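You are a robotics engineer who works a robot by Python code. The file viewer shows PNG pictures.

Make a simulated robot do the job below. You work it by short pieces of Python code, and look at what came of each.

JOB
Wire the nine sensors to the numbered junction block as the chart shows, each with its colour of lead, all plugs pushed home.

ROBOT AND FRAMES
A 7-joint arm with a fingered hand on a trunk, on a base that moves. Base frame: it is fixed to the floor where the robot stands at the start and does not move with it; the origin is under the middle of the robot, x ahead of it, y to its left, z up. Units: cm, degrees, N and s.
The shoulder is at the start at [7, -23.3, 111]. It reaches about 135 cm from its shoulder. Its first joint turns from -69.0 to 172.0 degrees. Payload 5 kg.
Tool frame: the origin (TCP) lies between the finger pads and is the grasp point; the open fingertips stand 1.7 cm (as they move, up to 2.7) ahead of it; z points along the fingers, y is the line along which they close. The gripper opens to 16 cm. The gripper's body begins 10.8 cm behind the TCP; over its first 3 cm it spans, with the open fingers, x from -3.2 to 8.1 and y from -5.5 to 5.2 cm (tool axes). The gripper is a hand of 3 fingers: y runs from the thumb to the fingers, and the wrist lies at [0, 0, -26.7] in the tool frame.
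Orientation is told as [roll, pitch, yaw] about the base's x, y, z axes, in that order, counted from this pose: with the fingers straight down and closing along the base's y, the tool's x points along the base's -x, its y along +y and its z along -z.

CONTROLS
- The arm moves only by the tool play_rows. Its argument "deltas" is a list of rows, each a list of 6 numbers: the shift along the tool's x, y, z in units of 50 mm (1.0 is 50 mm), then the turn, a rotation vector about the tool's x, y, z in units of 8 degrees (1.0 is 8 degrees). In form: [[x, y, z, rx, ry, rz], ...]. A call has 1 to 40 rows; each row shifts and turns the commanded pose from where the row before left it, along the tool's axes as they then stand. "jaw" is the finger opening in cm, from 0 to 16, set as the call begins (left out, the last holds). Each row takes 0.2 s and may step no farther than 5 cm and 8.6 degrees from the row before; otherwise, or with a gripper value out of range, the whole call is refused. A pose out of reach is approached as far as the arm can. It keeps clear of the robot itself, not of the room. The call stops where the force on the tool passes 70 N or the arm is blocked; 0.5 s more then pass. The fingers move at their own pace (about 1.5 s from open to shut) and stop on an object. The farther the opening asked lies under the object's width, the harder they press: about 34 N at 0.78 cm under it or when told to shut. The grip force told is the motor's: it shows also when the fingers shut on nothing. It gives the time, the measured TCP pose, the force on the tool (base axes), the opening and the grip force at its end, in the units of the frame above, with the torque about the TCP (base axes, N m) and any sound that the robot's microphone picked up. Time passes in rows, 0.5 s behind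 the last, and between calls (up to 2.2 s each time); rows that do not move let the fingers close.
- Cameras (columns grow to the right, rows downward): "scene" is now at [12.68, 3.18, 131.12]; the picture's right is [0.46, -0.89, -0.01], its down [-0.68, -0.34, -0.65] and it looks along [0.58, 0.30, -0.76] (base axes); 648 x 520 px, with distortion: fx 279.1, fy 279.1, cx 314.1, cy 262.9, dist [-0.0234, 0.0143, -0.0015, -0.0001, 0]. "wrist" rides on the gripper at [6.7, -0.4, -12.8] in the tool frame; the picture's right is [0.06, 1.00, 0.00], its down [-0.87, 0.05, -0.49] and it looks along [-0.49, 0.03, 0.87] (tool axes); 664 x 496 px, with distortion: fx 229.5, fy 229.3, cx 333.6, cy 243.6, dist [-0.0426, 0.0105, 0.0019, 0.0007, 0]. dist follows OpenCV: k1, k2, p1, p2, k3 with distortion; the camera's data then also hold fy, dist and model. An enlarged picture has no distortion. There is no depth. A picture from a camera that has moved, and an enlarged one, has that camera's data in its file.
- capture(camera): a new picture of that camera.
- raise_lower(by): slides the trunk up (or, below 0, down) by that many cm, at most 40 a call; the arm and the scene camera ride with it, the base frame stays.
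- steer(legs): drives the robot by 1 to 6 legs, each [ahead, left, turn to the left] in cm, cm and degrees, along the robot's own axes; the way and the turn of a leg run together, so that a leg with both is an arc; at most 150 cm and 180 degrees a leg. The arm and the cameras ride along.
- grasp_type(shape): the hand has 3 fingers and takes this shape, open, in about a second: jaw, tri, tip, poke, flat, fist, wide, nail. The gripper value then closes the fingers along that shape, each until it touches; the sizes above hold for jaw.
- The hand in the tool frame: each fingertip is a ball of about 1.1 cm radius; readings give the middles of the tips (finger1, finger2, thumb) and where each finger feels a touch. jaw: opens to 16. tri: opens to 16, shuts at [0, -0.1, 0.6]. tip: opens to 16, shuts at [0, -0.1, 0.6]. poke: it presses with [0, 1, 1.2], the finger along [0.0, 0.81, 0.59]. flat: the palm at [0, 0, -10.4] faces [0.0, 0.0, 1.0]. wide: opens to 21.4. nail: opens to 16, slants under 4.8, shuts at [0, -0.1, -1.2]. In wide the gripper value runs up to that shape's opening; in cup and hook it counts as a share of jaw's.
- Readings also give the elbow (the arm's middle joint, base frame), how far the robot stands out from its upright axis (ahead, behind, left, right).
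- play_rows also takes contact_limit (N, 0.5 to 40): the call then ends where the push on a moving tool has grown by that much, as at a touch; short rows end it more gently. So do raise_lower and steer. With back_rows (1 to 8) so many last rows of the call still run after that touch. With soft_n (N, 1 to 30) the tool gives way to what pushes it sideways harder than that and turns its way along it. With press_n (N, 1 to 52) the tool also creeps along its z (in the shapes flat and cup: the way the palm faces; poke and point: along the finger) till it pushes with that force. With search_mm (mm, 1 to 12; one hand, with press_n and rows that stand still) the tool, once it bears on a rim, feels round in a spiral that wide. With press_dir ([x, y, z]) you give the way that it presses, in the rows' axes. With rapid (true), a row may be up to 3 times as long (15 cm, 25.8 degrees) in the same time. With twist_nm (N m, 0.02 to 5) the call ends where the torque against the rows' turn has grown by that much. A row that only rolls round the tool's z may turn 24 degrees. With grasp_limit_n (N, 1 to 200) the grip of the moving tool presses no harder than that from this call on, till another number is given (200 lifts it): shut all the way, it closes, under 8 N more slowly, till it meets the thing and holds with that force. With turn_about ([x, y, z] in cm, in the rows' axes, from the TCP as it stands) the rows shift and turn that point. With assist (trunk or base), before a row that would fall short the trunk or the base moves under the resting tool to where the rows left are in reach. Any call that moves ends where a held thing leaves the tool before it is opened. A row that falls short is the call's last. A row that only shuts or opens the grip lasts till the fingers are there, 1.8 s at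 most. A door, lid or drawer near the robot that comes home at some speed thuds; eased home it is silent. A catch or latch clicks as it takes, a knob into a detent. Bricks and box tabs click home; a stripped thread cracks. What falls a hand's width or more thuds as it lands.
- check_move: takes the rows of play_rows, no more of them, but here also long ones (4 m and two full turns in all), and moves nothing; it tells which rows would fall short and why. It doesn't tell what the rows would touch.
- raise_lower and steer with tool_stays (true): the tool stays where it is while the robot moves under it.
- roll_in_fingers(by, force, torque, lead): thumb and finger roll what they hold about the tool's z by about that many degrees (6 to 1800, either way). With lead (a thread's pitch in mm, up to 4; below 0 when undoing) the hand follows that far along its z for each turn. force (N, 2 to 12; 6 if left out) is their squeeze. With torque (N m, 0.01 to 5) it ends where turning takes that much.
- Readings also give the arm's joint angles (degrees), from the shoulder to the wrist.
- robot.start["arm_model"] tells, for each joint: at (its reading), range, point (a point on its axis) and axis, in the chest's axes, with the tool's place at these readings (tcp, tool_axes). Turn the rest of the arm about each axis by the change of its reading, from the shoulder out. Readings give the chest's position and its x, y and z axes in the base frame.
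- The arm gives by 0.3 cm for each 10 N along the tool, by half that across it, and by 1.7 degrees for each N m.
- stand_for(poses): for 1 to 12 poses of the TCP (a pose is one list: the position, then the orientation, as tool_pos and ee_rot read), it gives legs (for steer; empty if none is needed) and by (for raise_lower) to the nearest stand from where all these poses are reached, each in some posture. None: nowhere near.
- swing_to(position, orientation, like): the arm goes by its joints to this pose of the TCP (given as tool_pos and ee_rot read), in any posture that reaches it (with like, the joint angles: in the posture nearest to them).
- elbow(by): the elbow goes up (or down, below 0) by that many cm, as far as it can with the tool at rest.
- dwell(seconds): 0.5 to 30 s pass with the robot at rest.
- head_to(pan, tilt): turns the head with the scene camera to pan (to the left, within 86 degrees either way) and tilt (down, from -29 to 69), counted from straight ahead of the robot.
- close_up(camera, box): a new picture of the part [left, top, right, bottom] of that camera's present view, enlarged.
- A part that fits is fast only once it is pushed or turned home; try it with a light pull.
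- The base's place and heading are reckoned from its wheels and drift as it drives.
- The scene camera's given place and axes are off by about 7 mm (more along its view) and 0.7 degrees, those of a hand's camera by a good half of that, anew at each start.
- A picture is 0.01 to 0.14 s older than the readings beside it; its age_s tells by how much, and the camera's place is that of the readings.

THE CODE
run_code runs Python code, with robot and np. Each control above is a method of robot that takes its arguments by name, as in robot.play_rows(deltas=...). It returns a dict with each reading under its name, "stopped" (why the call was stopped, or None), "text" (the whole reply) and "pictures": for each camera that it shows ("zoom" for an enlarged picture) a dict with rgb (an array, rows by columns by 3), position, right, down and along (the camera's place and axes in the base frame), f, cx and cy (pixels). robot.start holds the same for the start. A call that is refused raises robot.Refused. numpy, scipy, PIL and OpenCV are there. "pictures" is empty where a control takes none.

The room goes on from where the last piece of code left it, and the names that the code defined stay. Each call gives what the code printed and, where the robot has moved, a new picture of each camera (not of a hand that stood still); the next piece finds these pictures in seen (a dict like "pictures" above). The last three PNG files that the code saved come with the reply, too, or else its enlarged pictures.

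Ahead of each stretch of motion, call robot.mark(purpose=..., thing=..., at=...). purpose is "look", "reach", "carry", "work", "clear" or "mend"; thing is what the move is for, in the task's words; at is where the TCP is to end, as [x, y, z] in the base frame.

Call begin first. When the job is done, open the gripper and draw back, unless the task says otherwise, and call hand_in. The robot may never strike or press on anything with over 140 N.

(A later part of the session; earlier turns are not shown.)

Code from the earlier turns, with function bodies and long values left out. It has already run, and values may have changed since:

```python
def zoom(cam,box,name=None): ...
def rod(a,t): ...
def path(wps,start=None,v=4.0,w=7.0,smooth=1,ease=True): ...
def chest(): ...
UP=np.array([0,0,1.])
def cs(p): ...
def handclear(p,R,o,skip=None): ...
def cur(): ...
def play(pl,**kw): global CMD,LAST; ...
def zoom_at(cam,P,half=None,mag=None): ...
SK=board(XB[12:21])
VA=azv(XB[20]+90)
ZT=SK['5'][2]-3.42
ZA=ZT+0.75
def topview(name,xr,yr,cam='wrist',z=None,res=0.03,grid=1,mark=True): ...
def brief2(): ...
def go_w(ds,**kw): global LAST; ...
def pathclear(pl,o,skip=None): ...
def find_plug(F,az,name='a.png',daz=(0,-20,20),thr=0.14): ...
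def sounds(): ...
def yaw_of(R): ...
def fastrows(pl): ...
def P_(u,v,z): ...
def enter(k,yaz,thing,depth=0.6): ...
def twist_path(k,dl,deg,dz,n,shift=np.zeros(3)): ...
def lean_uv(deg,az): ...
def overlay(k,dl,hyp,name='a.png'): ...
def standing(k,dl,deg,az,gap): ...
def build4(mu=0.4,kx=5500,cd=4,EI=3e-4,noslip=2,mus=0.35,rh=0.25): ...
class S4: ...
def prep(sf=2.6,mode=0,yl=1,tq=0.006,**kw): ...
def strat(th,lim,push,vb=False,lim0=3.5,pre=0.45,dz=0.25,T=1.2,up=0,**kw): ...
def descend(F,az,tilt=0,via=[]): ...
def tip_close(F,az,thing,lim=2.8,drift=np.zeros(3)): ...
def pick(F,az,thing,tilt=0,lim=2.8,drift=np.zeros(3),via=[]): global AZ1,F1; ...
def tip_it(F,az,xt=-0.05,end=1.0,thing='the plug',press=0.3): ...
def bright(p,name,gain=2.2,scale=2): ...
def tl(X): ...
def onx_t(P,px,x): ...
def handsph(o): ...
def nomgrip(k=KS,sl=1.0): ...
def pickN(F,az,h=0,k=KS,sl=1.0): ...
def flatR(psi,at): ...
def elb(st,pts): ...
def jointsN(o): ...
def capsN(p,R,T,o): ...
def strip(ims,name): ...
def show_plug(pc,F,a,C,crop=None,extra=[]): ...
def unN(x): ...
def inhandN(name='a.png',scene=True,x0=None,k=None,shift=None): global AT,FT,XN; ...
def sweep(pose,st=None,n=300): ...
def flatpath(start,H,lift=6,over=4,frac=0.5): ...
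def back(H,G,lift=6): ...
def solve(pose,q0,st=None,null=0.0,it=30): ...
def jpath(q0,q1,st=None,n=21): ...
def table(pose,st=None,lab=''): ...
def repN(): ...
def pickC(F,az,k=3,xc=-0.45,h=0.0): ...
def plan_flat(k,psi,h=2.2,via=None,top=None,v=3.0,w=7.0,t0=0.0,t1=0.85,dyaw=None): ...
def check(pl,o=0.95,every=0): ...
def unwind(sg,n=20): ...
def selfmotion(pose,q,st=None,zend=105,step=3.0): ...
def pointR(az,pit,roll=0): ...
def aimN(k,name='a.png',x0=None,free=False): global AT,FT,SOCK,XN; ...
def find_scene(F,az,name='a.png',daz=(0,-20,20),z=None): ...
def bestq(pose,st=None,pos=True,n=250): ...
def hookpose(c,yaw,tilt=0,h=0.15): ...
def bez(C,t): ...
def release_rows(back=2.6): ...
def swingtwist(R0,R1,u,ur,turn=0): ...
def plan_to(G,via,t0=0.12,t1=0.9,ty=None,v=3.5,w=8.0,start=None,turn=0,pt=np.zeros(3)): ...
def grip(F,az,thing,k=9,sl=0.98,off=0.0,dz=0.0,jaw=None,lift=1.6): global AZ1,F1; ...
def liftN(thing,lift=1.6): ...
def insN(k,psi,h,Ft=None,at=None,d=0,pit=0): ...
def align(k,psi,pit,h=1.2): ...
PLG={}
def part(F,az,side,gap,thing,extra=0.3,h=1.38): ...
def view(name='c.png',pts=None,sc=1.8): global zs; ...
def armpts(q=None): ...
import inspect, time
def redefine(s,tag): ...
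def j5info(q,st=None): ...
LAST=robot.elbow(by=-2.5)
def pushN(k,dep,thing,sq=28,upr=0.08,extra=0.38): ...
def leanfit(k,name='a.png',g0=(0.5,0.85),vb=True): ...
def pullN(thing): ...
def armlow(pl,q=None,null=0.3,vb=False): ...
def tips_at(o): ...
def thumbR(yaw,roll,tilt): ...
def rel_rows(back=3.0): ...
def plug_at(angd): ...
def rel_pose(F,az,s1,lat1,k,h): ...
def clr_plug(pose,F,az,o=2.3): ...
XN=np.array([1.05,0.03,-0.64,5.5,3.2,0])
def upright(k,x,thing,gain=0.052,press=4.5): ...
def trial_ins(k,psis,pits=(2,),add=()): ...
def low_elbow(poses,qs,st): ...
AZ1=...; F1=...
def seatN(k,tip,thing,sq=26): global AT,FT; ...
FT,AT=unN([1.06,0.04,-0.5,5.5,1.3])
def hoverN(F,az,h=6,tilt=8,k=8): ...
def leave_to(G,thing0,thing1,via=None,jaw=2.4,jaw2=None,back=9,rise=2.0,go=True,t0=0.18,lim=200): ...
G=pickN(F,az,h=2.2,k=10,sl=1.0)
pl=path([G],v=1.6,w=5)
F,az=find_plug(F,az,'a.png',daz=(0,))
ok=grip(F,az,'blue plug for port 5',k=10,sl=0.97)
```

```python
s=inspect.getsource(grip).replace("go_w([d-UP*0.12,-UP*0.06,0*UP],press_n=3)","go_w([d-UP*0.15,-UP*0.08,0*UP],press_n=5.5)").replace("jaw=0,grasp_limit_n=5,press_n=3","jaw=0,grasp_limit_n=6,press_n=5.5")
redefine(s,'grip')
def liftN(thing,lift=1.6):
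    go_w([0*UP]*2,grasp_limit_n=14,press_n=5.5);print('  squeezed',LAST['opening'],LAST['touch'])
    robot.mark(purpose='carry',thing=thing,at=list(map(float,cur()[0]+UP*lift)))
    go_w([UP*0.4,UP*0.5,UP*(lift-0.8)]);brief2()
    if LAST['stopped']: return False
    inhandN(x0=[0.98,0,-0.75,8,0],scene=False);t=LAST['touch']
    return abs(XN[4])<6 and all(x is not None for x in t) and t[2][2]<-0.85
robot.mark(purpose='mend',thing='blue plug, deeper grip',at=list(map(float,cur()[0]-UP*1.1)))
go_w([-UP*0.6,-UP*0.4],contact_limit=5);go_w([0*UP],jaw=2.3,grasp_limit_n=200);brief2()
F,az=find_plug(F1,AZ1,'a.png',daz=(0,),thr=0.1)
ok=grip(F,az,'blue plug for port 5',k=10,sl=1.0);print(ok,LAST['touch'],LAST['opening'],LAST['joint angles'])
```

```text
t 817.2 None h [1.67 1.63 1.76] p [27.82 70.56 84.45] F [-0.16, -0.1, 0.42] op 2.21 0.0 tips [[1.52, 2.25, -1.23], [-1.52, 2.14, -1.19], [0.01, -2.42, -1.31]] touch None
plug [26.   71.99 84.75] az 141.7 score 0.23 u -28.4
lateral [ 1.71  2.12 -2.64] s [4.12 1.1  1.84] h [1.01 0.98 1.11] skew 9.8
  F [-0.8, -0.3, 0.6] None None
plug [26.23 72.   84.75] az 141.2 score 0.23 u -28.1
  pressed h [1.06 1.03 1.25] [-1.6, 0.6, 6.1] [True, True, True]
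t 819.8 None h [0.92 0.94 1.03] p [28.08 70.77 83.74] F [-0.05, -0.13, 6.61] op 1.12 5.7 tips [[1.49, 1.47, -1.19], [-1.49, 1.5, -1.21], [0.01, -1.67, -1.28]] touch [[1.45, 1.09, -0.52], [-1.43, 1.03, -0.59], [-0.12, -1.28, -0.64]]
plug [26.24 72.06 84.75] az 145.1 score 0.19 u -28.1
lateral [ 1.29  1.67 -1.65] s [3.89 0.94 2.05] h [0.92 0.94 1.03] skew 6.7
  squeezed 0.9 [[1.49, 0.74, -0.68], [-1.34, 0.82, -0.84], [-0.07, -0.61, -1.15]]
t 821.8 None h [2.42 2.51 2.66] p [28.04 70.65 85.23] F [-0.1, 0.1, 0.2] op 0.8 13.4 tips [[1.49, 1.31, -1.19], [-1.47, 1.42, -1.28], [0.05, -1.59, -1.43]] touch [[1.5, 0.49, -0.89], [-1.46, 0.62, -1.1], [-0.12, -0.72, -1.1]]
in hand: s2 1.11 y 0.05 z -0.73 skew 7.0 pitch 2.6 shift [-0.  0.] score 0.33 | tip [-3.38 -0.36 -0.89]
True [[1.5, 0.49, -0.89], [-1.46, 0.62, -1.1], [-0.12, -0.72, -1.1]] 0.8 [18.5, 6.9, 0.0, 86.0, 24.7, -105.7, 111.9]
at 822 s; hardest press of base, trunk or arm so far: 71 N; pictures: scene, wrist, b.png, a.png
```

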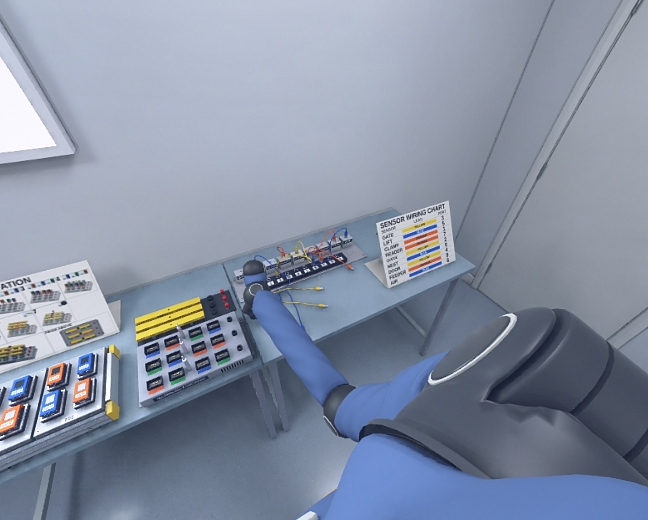

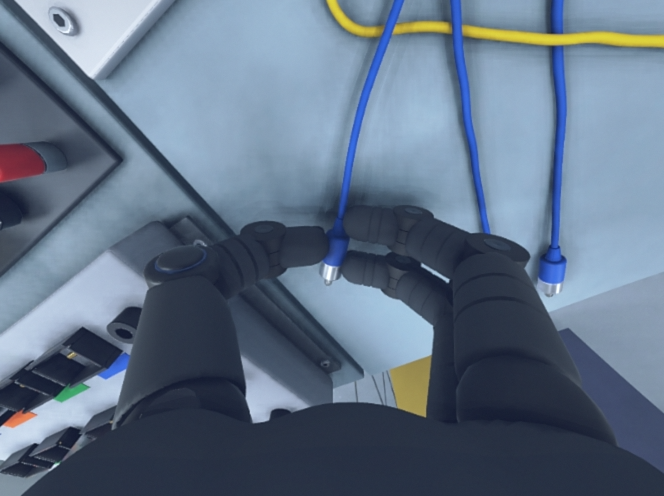

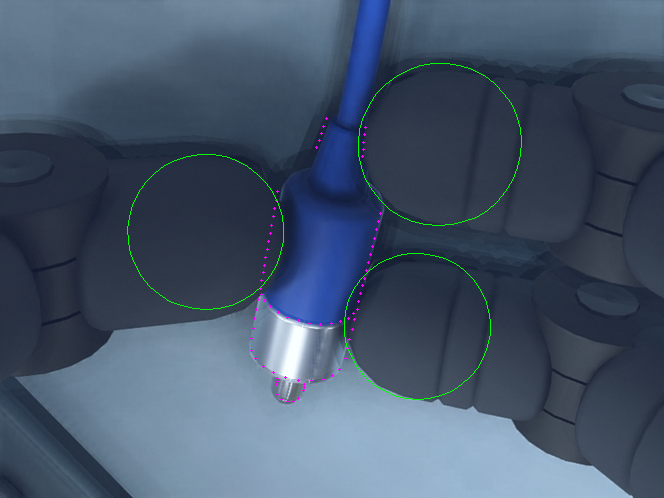

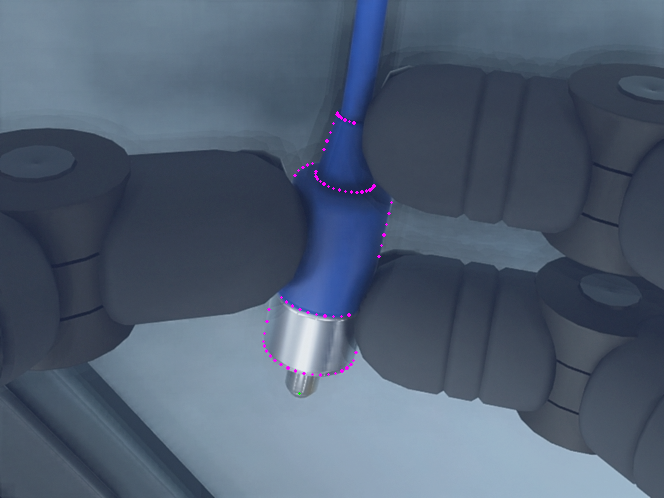

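```python
H=insN('5',-23,3.0,pit=6.5);p,R=cur();F0=p+R@FT
pl=plan_to(H,[F0+[1,-1,7],np.array([36,58,95.]),SK['5']+[-7,2.5,5.5]],t0=0.05,t1=0.8,pt=FT,v=2.8,w=6.5)
armlow(pl);ok,pc=check(pl,o=0.8,every=4)
if ok and min(pc.values())>0.7:
    robot.mark(purpose='carry',thing='blue plug to port 5',at=list(map(float,H[0])))
    play(pl);print(j5info(LAST['joint angles']))
    tip=aimN('5',free=True);view()
    q,e=solve(insN('5',-23,0.08,pit=6.5),LAST['joint angles']);print('seat',q.round(0),j5info(q))
```

```text
j5 low 93.1 margin 9(j6) chart 34.2 err 0.0 q [ 13.  30. -22.  70.  42. -16. 118.] elbow [-21.  37. 107.]
19 rows {'table': 1.53, 'wall': 23.76, 'sens': 4.53, 'block': 3.26, 'chart': 26.57, 'plugs': 0.93} | every row is in reach
0 [28.  70.6 85.2] [  19.    7.    1.   85.   25. -105.  111.] e0.0 elb [-21.  59. 103.] ([66.9, 59.3, 56.3, 55.7], 43.5)
4 [30.8 67.4 91.7] [ 15.  13.  -5.  96.  25. -98. 113.] e0.0 elb [-23.  52. 103.] ([64.0, 59.0, 57.0, 53.5], 44.1)
8 [35.4 61.  94.8] [  9.  23. -11. 101.  28. -76. 114.] e0.0 elb [-25.  42. 104.] ([61.0, 55.7, 54.9, 48.2], 44.1)
12 [39.7 54.4 95.7] [  6.  31. -20.  96.  40. -49. 113.] e0.0 elb [-26.  34. 106.] ([59.6, 51.3, 49.9, 42.1], 43.1)
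16 [44.9 48.6 94.7] [  8.  31. -24.  80.  48. -21. 114.] e0.0 elb [-24.  35. 107.] ([58.5, 45.6, 42.7, 36.5], 39.6)
19 [50.5 45.7 92.8] [ 13.  30. -22.  70.  42. -16. 118.] e0.0 elb [-21.  37. 107.] ([56.5, 41.3, 38.5, 34.2], 34.4)
t 826.2 stop None pos [50.24 45.52 92.89] err [-0.31 -0.14  0.1 ] ang 0.1 F [-0.9, -0.2, 0.2] open 0.77 grip 14.0 q [14.8, 34.5, -31.0, 70.9, 46.7, -21.2, 123.1] elb [-18.99, 34.31, 109.46]
    torque: [-0.01, -0.01, -0.01] | fingertips: [[1.49, 1.31, -1.19], [-1.59, 1.4, -1.18], [0.05, -1.59, -1.43]] | touch: [[1.51, 0.5, -1.01], [-1.43, 0.65, -1.03], [-0.11, -0.65, -1.08]] | joints allow a turn about the tool's z of: [120.0, -360.0] | hardest press of base, trunk or arm so far: 71 N
(array([15.3, 53.5, 93. ]), 43, array([24.5, 53.2, 95.1]), 50)
rings [-0.12  0.02] 20050 [ 0.04 -0.31] 504
s2 1.13 y 0.07 z -0.60 skew 7.1 pitch 4.1 lam -0.00 score 0.36 | tip-socket u,v,z [-0.14 -0.15  2.11] lean u,v [ 7.2 -3.2]
seat [ 16.  32. -32.  64.  47. -16. 126.] (array([15.5, 53.7, 89.5]), 44, array([24.8, 52.9, 91.1]), 47)
at 827 s; hardest press of base, trunk or arm so far: 71 N; pictures: scene, wrist, a.png, c.png
```

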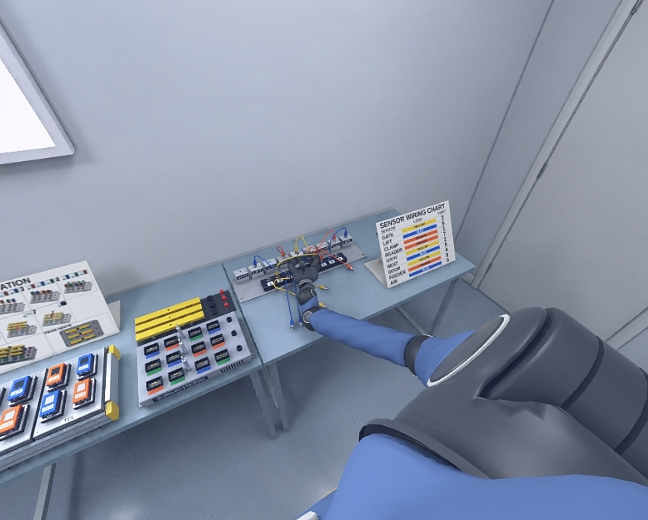

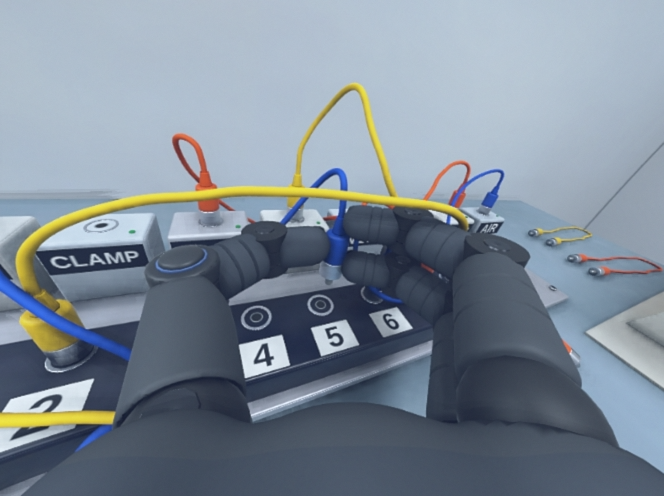

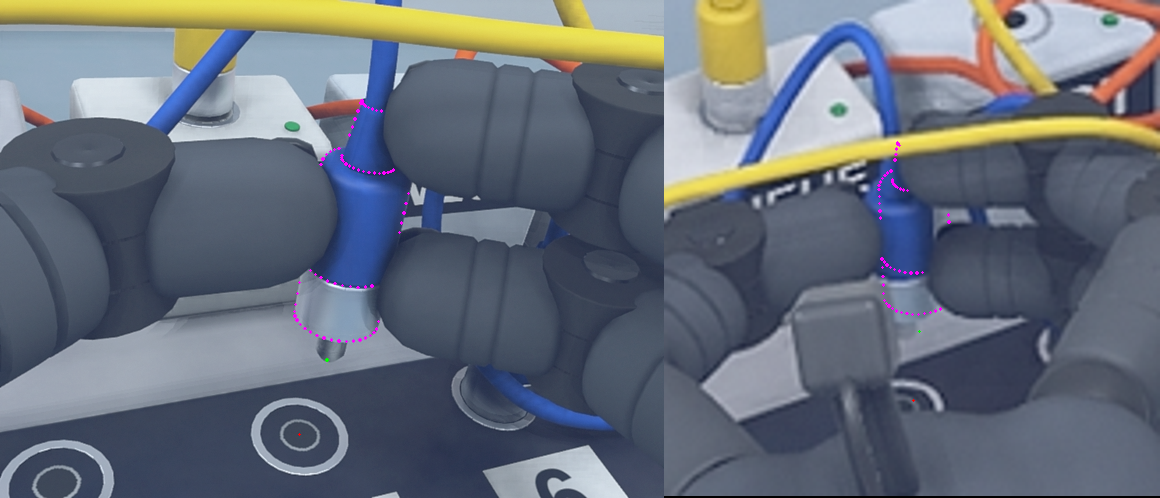

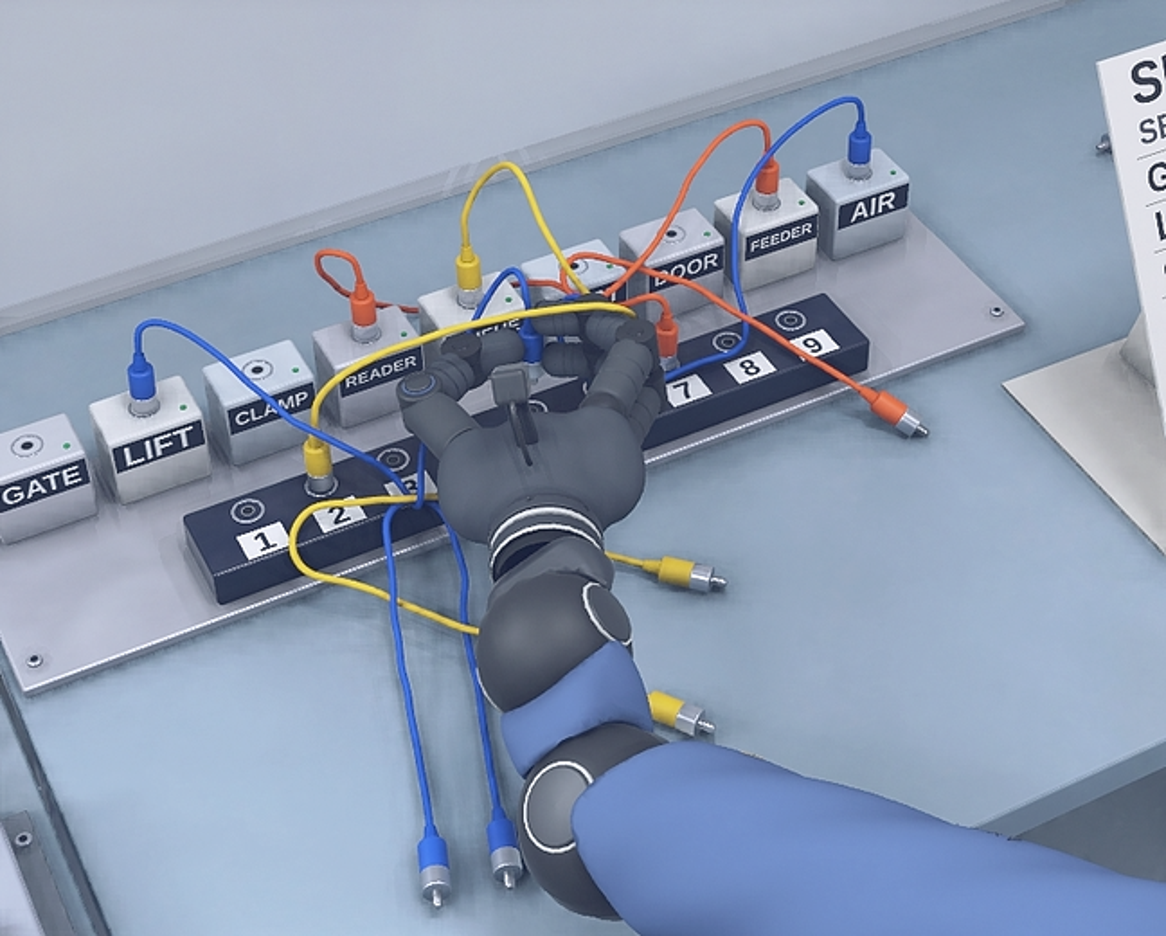

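```python
def elbow_down(thing):
    global LAST
    cp,ca=chest();sw,m,cl,q,pts=sweep(cur(),n=200);ok=(q[:,6]>0)&(sw>150)&(sw<200);zl=pts[ok][:,3,2].min();by=zl+0.3-LAST['elbow'][2]
    if by<-1.2:
        robot.mark(purpose='carry',thing=thing,at=list(map(float,cur()[0])));LAST=robot.elbow(by=float(by))
    print('elbow',round(by,1),LAST['joint angles'],LAST['elbow'],j5info(LAST['joint angles']),sounds())
elbow_down('blue plug to port 5, wrist clear of the table')
q,e=solve(insN('5',-23,0.08,pit=6.5),LAST['joint angles']);print('seat',q.round(0),j5info(q))
if j5info(q)[0][2]>91.1:
    H=align('5',-23,6.5,h=1.35);print(handclear(*H,0.8));play(path([H],v=0.7,w=2),contact_limit=6);print(j5info(LAST['joint angles']))
    tip=aimN('5',free=True)
```

```text
elbow -8.4 [10.6, 12.6, 8.3, 73.8, 24.1, -4.8, 94.2] [-26.66, 50.25, 101.53] (array([15.4, 55.5, 94.9]), 11, array([24.5, 53. , 95.1]), 79) ['hardest press of base, trunk or arm so far: 71 N']
seat [12. 12.  8. 68. 24.  1. 96.] (array([15.7, 55.5, 91.7]), 13, array([24.8, 53. , 91.1]), 77)
{'table': 3.35, 'wall': 23.99, 'sens': 4.29, 'block': 1.64, 'chart': 26.94, 'plugs': 0.61}
t 830.4 stop None pos [50.31 45.98 91.13] err [ 0.    0.25 -0.07] ang 0.3 F [0.1, -0.4, 0.7] open 0.76 grip 14.4 q [11.1, 12.1, 8.1, 70.7, 24.6, -0.9, 94.8] elb [-26.14, 50.71, 101.39]
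    torque: [0.08, 0.02, -0.02] | fingertips: [[1.49, 1.31, -1.19], [-1.59, 1.4, -1.18], [-0.03, -1.54, -1.45]] | touch: [[1.42, 0.52, -1.03], [-1.39, 0.64, -1.03], [-0.06, -0.71, -1.07]] | joints allow a turn about the tool's z of: [120.0, -360.0] | hardest press of base, trunk or arm so far: 71 N
(array([15.4, 55.9, 93. ]), 12, array([24.5, 53.4, 92.7]), 78)
rings [-0.11  0.15] 8885 [-0.06  0.1 ] 512
s2 1.11 y 0.09 z -0.54 skew 5.7 pitch 4.3 lam -0.02 score 0.35 | tip-socket u,v,z [0.01 0.02 0.31] lean u,v [ 6.9 -1.4]
at 831 s; hardest press of base, trunk or arm so far: 71 N; pictures: scene, wrist, a.png
```

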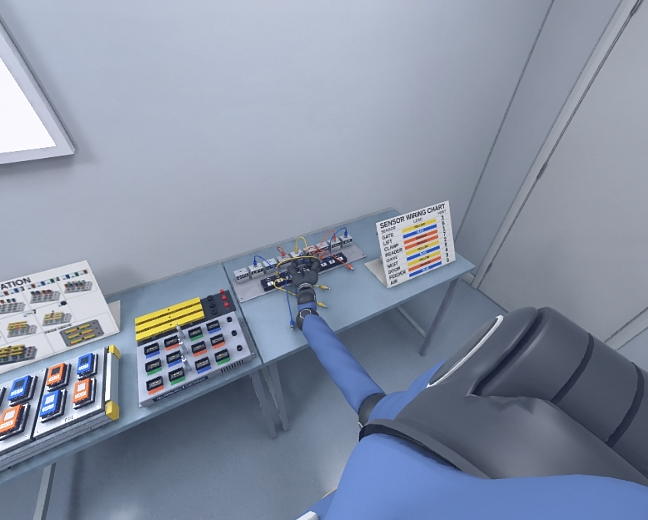

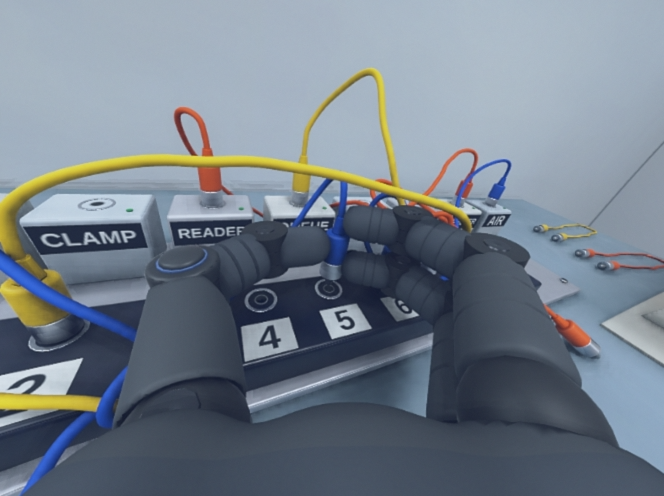

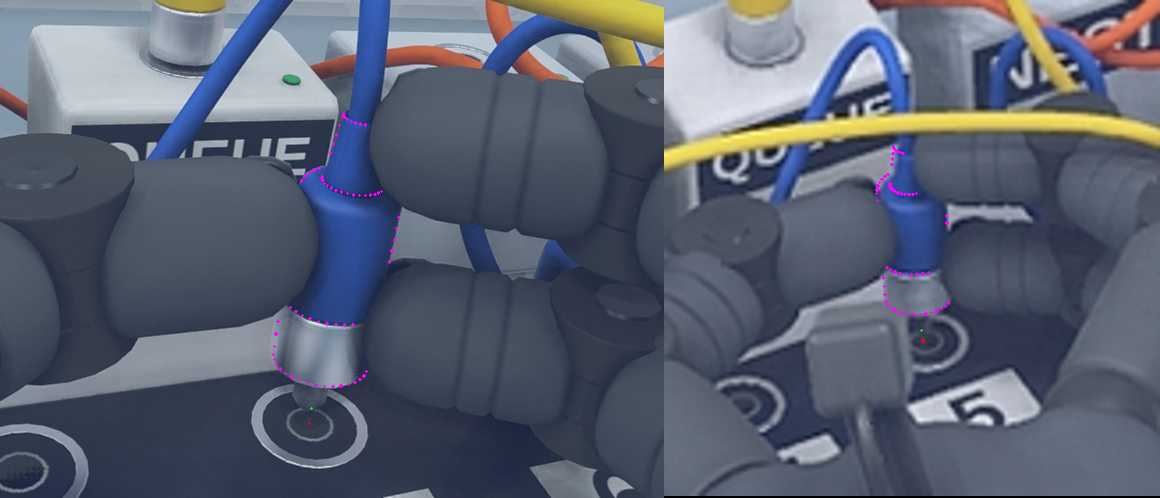

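```python
redefine(inspect.getsource(seatN).replace("x[2]>0.74 or","x[2]>0.78 or").replace("if x[2]>0.66 or","if x[2]>0.76 or"),'seatN')
ok=seatN('5',tip,'blue plug into port 5');print(ok,j5info(LAST['joint angles']));view()
```

```text
started: depth 0.26 [1.22, -0.52, 3.22] None [[1.26, 0.51, -0.73], [-1.52, 0.57, -1.06], [-0.27, -0.59, -0.84]] ['hardest press of base, trunk or arm so far: 71 N']
ring [-0.02  0.03  0.01] 12916 in hand [ 1.08  0.07 -0.26  5.66  6.58  0.  ]
lean 9.0 1.4 gap 0.68
False (array([15.3, 56. , 92.4]), 12, array([24.4, 53.4, 92.1]), 78)
at 833 s; hardest press of base, trunk or arm so far: 71 N; pictures: scene, wrist, a.png, c.png
```

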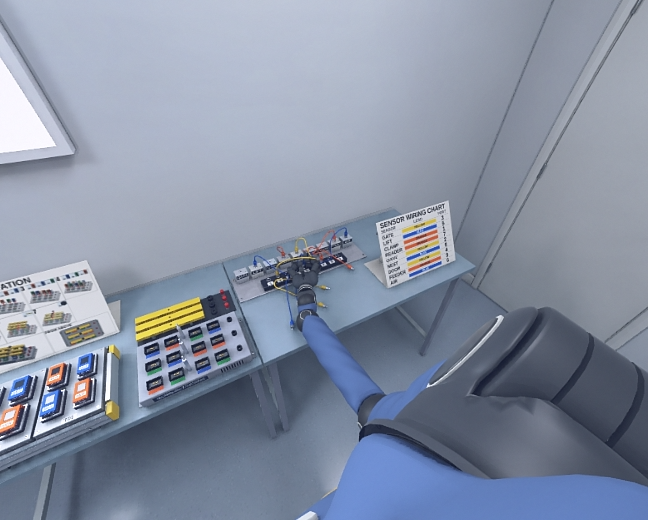

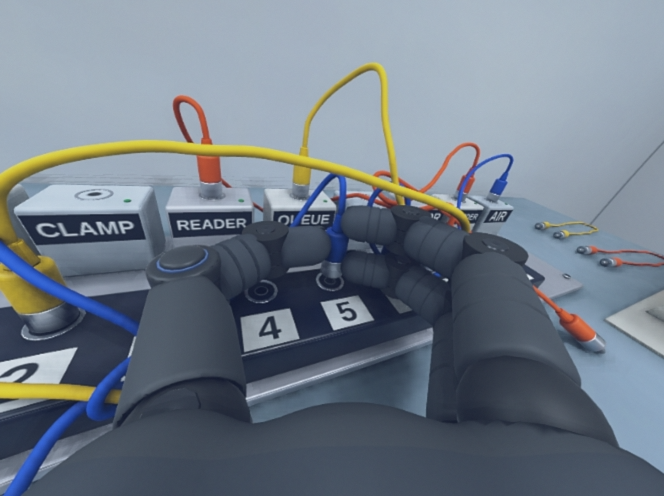

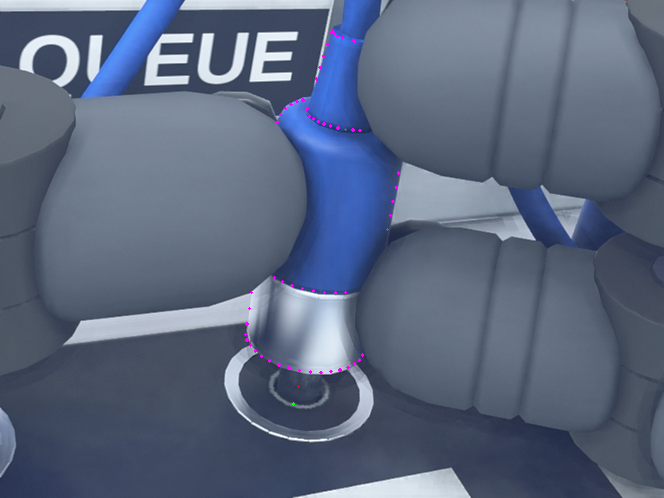

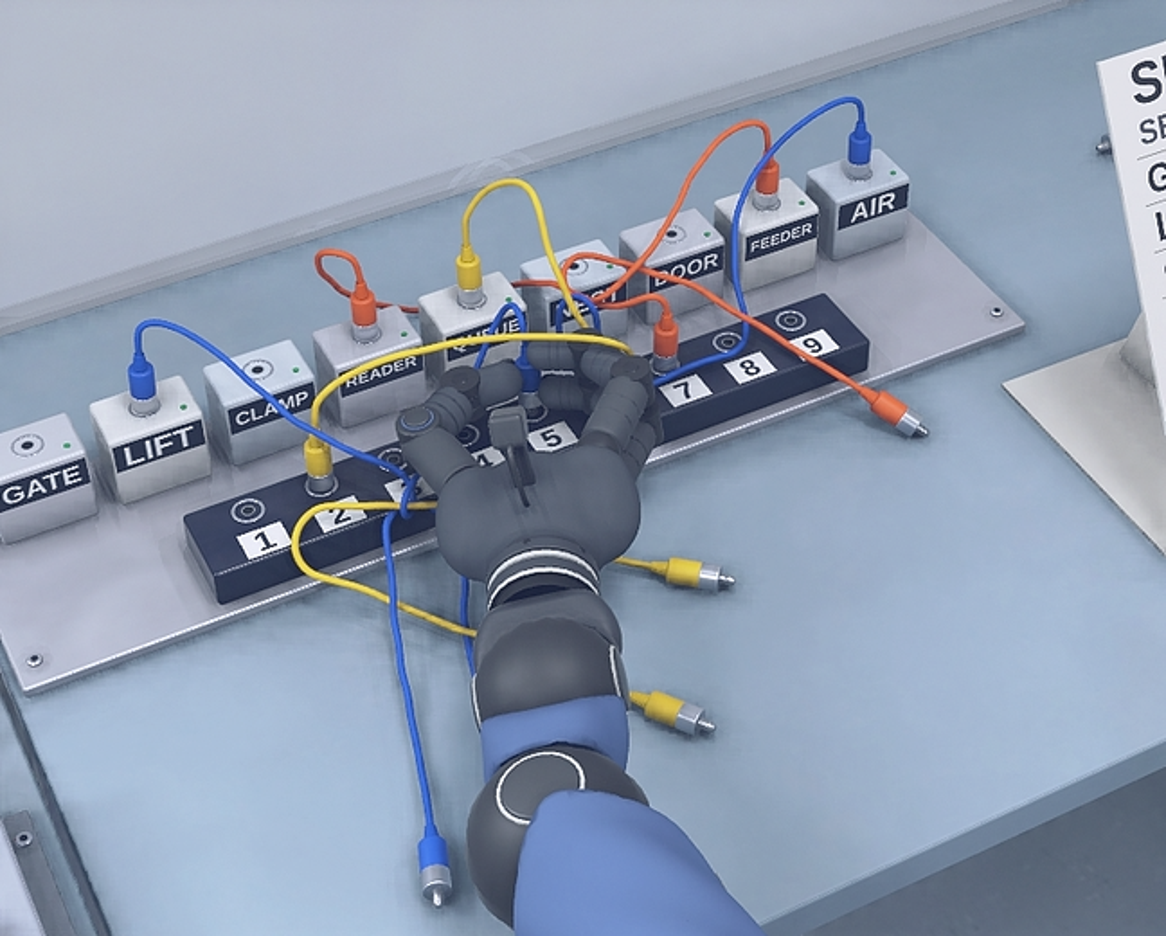

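```python
x,xn,c=upright('5',[9.0,1.4],'blue plug into port 5',gain=0.047)
if np.hypot(x[0],x[1])<5.2 and LAST['touch'][2][2]<-0.45:
    FT,AT=unN(xn);ok=pushN('5',0.95-x[2],'blue plug into port 5',upr=0.1,extra=0.42,sq=22);print(ok,sounds(),j5info(LAST['joint angles']))
```

```text
moved [-0.23  0.1  -0.21] [2.7, 0.4, 4.2] 0.57 ['hardest press of base, trunk or arm so far: 71 N'] [[1.21, 0.4, -0.61], [-1.13, 0.64, -0.46], [-0.4, -0.64, -0.49]]
score 0.341 lean away 1.3 left 2.6 gap 0.63 dl -0.00
score 0.335 lean away 1.2 left 2.6 gap 0.63 dl -0.00
score 0.331 lean away 1.2 left 2.8 gap 0.63 dl -0.01
ring [0.02 0.08 0.01] 6338 in hand [ 0.97  0.01 -0.42  4.37 -1.11  0.  ]
pushed: depth 0.96 [2.98, 1.93, 10.49] None ['heard: snap', 'hardest press of base, trunk or arm so far: 71 N'] [[1.18, 0.37, -0.51], [-1.16, 0.65, -0.34], [-0.37, -0.8, -0.49]]
pull [3.52, 1.88, -3.67] rose 0.07 None ['hardest press of base, trunk or arm so far: 71 N']
True ['hardest press of base, trunk or arm so far: 71 N'] (array([14.8, 56.2, 91.8]), 12, array([23.8, 53.6, 91.3]), 78)
at 837 s; hardest press of base, trunk or arm so far: 71 N; pictures: scene, wrist, a.png, b.png
```

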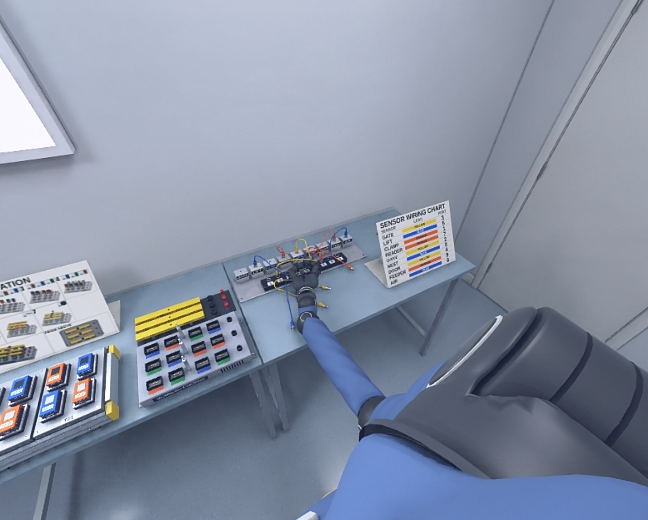

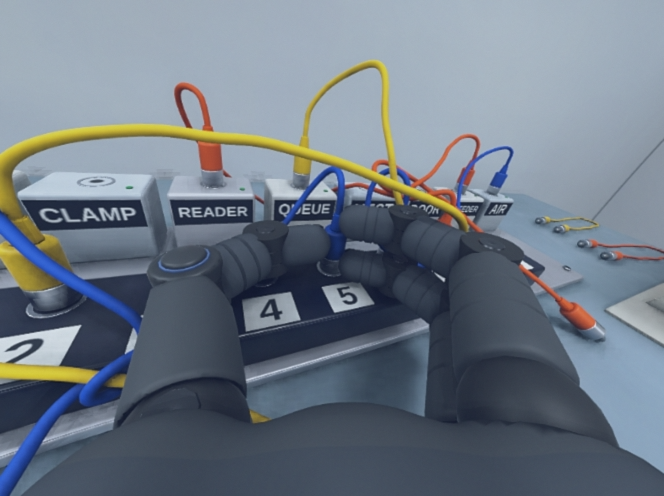

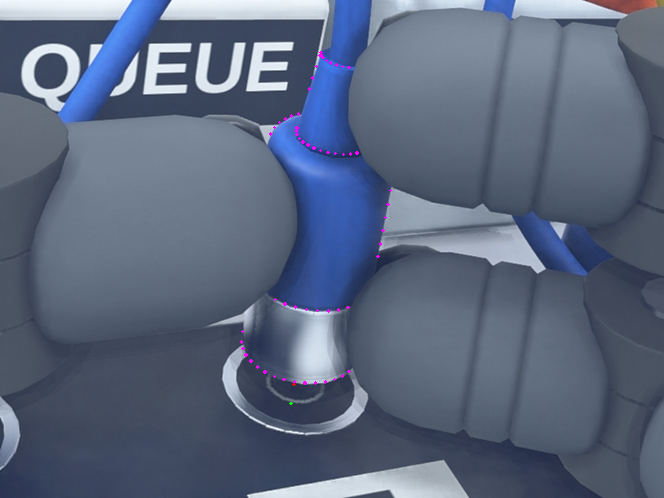

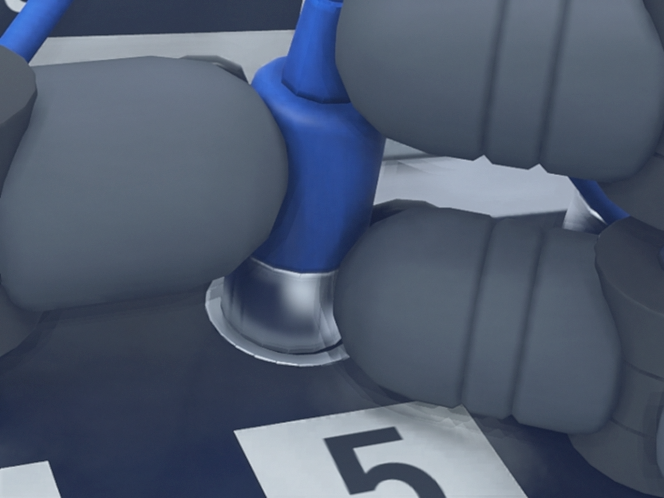

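```python
PLG.pop('bB1',None);COL='y'
F,az,_=find_scene([34.5,41.5,ZA],243,'a.png');PLG['yF2']=(F,az)
G=hoverN(F,az,h=5,tilt=6,k=9)
if leave_to(G,'blue plug in port 5','yellow plug for DOOR',via=[np.array([32,46,95.]),G[0]+UP*4+[-1,0,0]],back=12,rise=1.0,t0=0.28):
    F,az=find_plug(F,az,'a.png',daz=(0,));PLG['yF2']=(F,az);zs=cs(zoom_at('scene',[P_(0,20,92),P_(-30,-6,ZT),P_(-30,20,ZT)]));bright(zs,'c.png',1.2,1.9)
```

```text
plug [34.99 39.57 84.75] az -122.1 score 0.28 uv [-23.5  -4.4]
j5 low 91.4 margin 14(j6) chart 26.0 err 0.0 q [  27.   10.   43.   76.  -47. -101.   46.] elbow [-13.  55. 107.]
24 rows {'table': 1.8, 'wall': 24.16, 'sens': 4.41, 'block': 0.09, 'chart': 20.72, 'plugs': 0.73} | every row is in reach
after release {'table': 3.0, 'wall': 26.92, 'sens': 7.18, 'block': 1.3, 'chart': 20.72, 'plugs': 2.78}
t 839.3 stop None pos [46.83 46.59 91.  ] err [-0.11 -0.29  0.2 ] ang 0.3 F [-0.7, 0.6, 0.2] open 2.55 grip 0.0 q [7.4, 10.6, 8.5, 75.6, 25.1, -1.6, 93.5] elb [-29.64, 50.88, 100.24]
    torque: [-0.01, 0.0, -0.03] | fingertips: [[1.5, 2.34, -1.23], [-1.55, 2.12, -1.18], [0.0, -2.42, -1.42]] | joints allow a turn about the tool's z of: [110.0, -360.0] | hardest press of base, trunk or arm so far: 71 N
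t 843.8 stop None pos [35.91 41.28 88.92] err [-0.19 -0.26  0.09] ang 0.6 F [-0.7, 0.8, 0.1] open 2.54 grip 0.0 q [25.9, 9.6, 41.4, 79.1, -40.8, -101.6, 40.7] elb [-14.79, 55.47, 106.39]
    torque: [-0.02, 0.01, 0.01] | fingertips: [[1.5, 2.34, -1.23], [-1.55, 2.12, -1.18], [0.0, -2.42, -1.42]] | joints allow a turn about the tool's z of: [220.0, -240.0] | hardest press of base, trunk or arm so far: 71 N
plug [35.39 39.85 84.75] az -114.7 score 0.28 u -23.0
at 844 s; hardest press of base, trunk or arm so far: 71 N; pictures: scene, wrist, a.png, c.png
```

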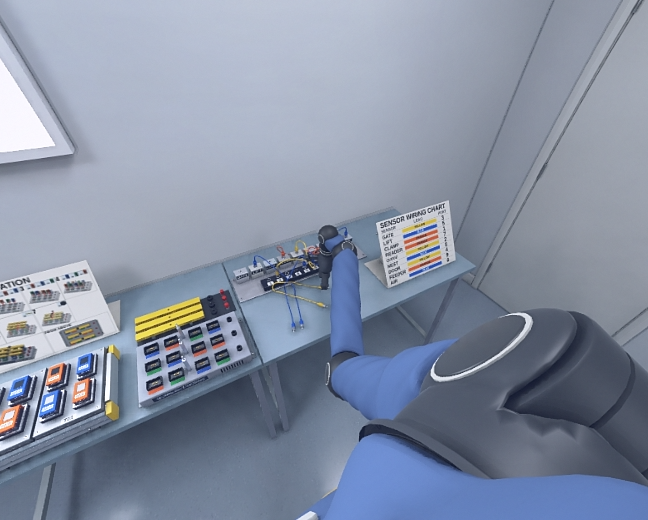

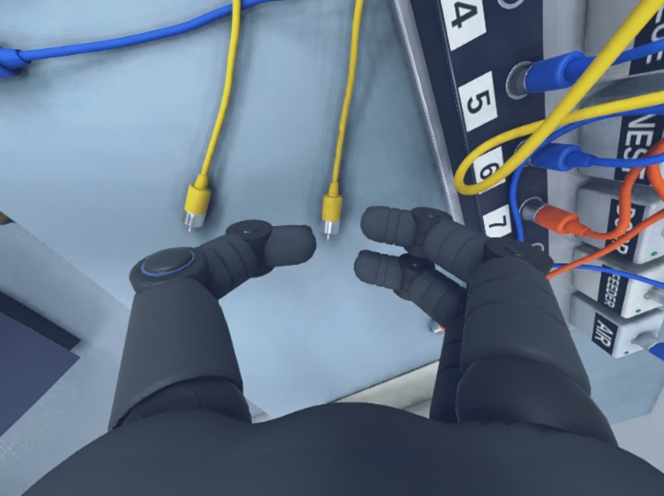

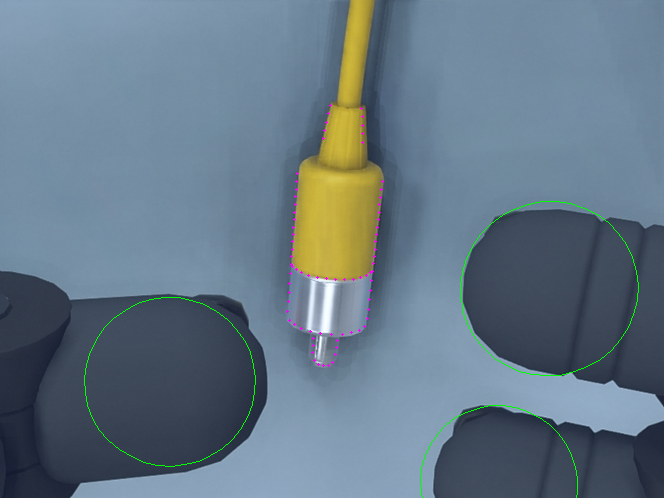

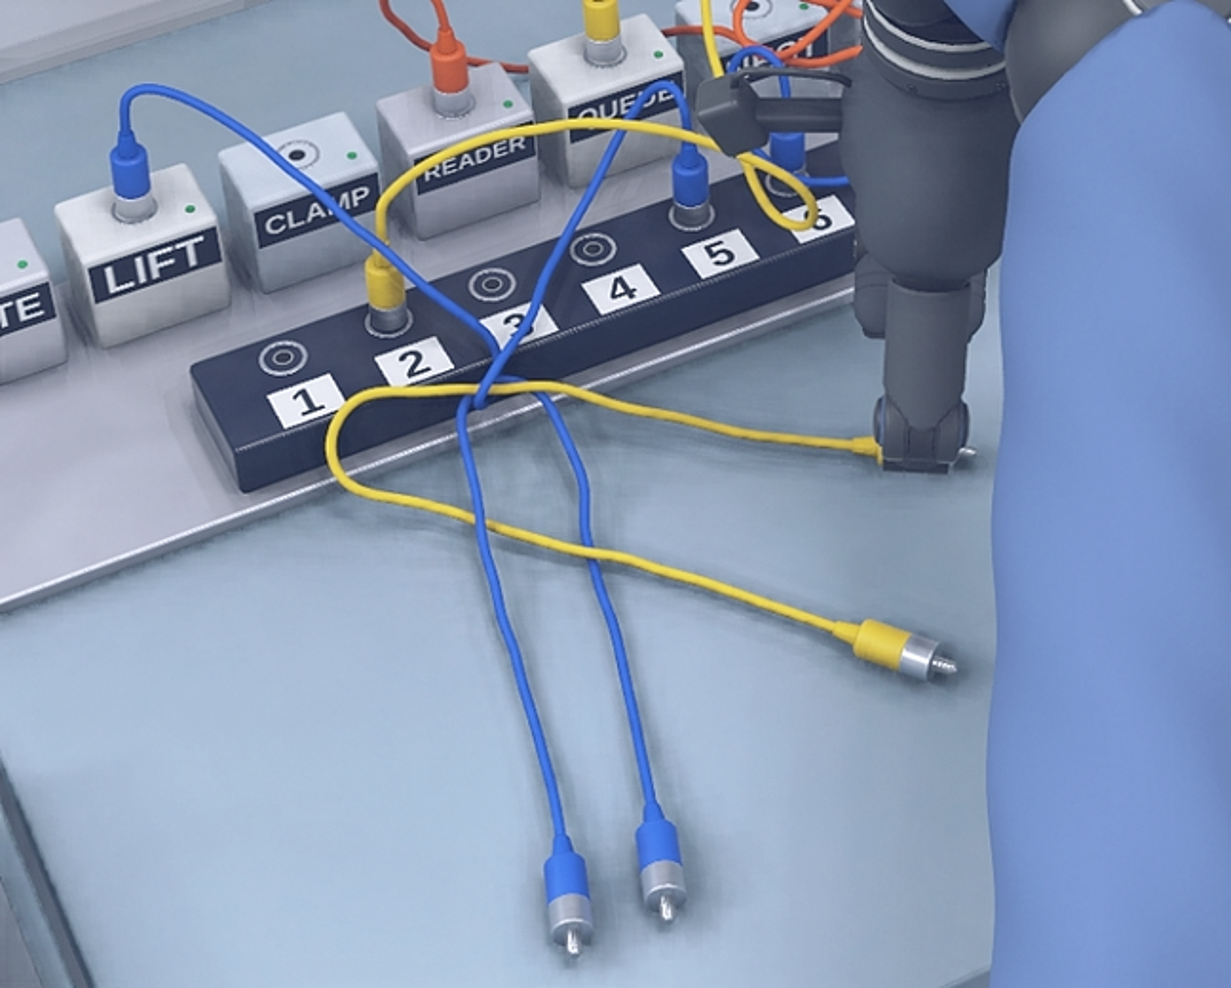

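```python
zs=cs(zoom_at('scene',[P_(-14,9.5,88)],mag=22));bright(zs,'c.png',1.3,1.6)
zz=zoom('wrist',[230,0,420,142]);bright(zz,'b.png',1.3,1.2)
```

```text
at 844 s; hardest press of base, trunk or arm so far: 71 N; pictures: c.png, b.png
```

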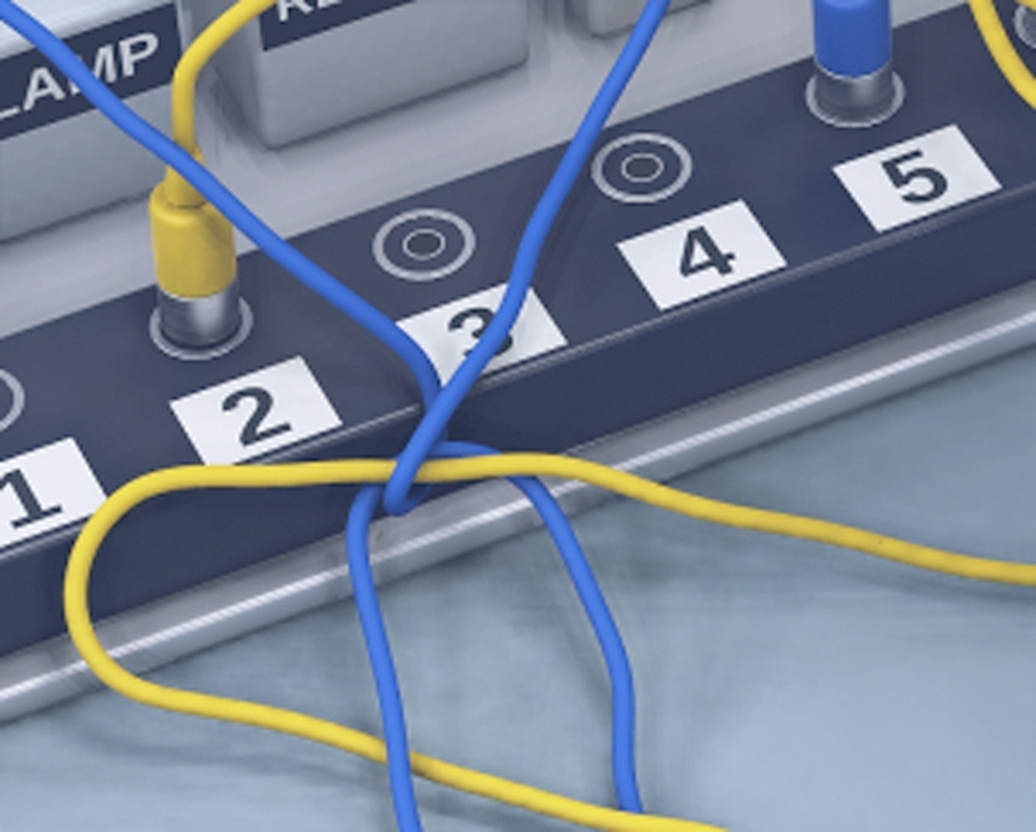

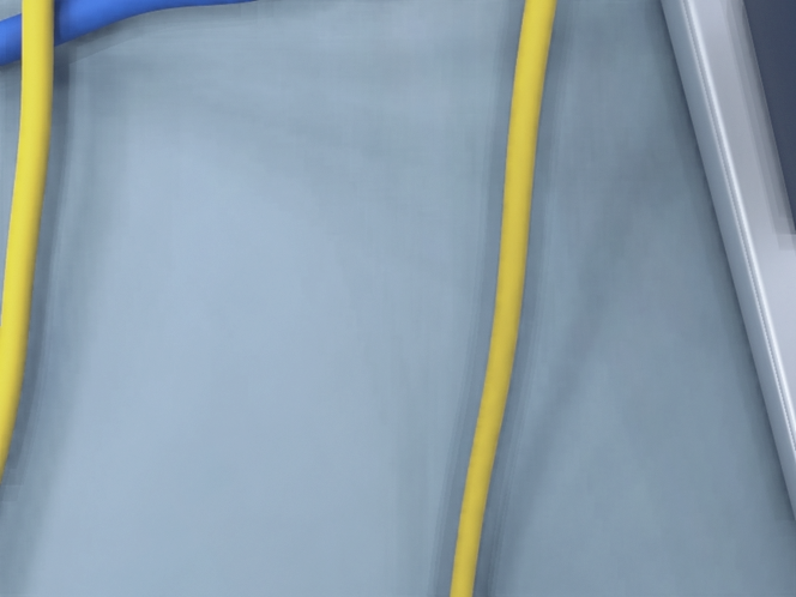

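```python
COL='y';F,az=PLG['yF2']
G=pickN(F,az,h=2.0,k=10,sl=1.0);pl=path([G],v=1.3,w=4);armlow(pl);print(pathclear(pl,2.4))
robot.mark(purpose='reach',thing='yellow plug for DOOR',at=list(map(float,G[0]-UP*2.0)))
play(pl);F,az=find_plug(F,az,'a.png',daz=(0,))
ok=grip(F,az,'yellow plug for DOOR',k=10,sl=1.03);print(ok,LAST['touch'],LAST['opening'],LAST['joint angles'])
```

```text
j5 low 99.0 margin 13(j6) chart 25.8 err 0.0 q [  28.   13.   38.   70.  -40. -102.   35.] elbow [-12.  53. 108.]
{'table': 2.01, 'wall': 31.61, 'sens': 11.96, 'block': 2.48, 'chart': 20.99, 'plugs': 5.22}
t 845.1 stop None pos [36.27 41.94 85.86] err [0.06 0.02 0.03] ang 0.2 F [0.2, -0.3, -0.3] open 2.54 grip 0.1 q [27.8, 12.0, 38.9, 70.9, -42.4, -103.0, 36.4] elb [-12.58, 53.8, 107.41]
    torque: [-0.03, 0.02, 0.0] | fingertips: [[1.5, 2.34, -1.23], [-1.55, 2.12, -1.18], [0.0, -2.42, -1.42]] | joints allow a turn about the tool's z of: [230.0, -240.0] | hardest press of base, trunk or arm so far: 71 N
plug [35.45 39.92 84.75] az -114.8 score 0.29 u -22.9
lateral [ 1.8   2.1  -2.63] s [4.42 1.37 2.13] h [1.25 1.2  1.46] skew 9.7
  F [-0.6, 0.3, 0.1] None None
plug [35.37 40.   84.75] az -114.7 score 0.26 u -23.0
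  pressed h [1.04 1.03 1.28] [0.6, 0.1, 7.8] [True, True, True]
t 848.3 None h [0.95 0.9  1.12] p [36.15 42.11 83.78] F [-0.04, -0.16, 6.02] op 1.06 4.3 tips [[1.48, 1.49, -1.17], [-1.48, 1.41, -1.13], [0.0, -1.77, -1.34]] touch [[1.53, 1.21, -0.42], [-1.51, 1.04, -0.48], [-0.13, -1.34, -0.47]]
plug [35.27 40.1  84.75] az -113.1 score 0.19 u -23.1
lateral [ 1.29  1.62 -1.73] s [3.86 0.92 1.94] h [0.95 0.9  1.12] skew 8.0
  squeezed 0.85 [[1.53, 0.6, -0.9], [-1.43, 0.78, -0.81], [-0.08, -0.85, -1.15]]
t 850.3 None h [2.36 2.37 2.5 ] p [36.19 42.03 85.17] F [-0.1, -0.3, -1.6] op 0.82 13.9 tips [[1.46, 1.28, -1.19], [-1.49, 1.28, -1.21], [-0.07, -1.78, -1.32]] touch [[1.51, 0.5, -1.14], [-1.4, 0.52, -1.08], [-0.16, -0.79, -1.09]]
in hand: s2 1.03 y -0.00 z -0.76 skew 7.5 pitch 1.8 shift [-0.01 -0.  ] score 0.34 | tip [-3.27 -0.43 -0.86]
True [[1.51, 0.5, -1.14], [-1.4, 0.52, -1.08], [-0.16, -0.79, -1.09]] 0.82 [27.4, 12.1, 38.4, 70.6, -41.5, -102.1, 36.4]
at 851 s; hardest press of base, trunk or arm so far: 71 N; pictures: scene, wrist, b.png, a.png
```

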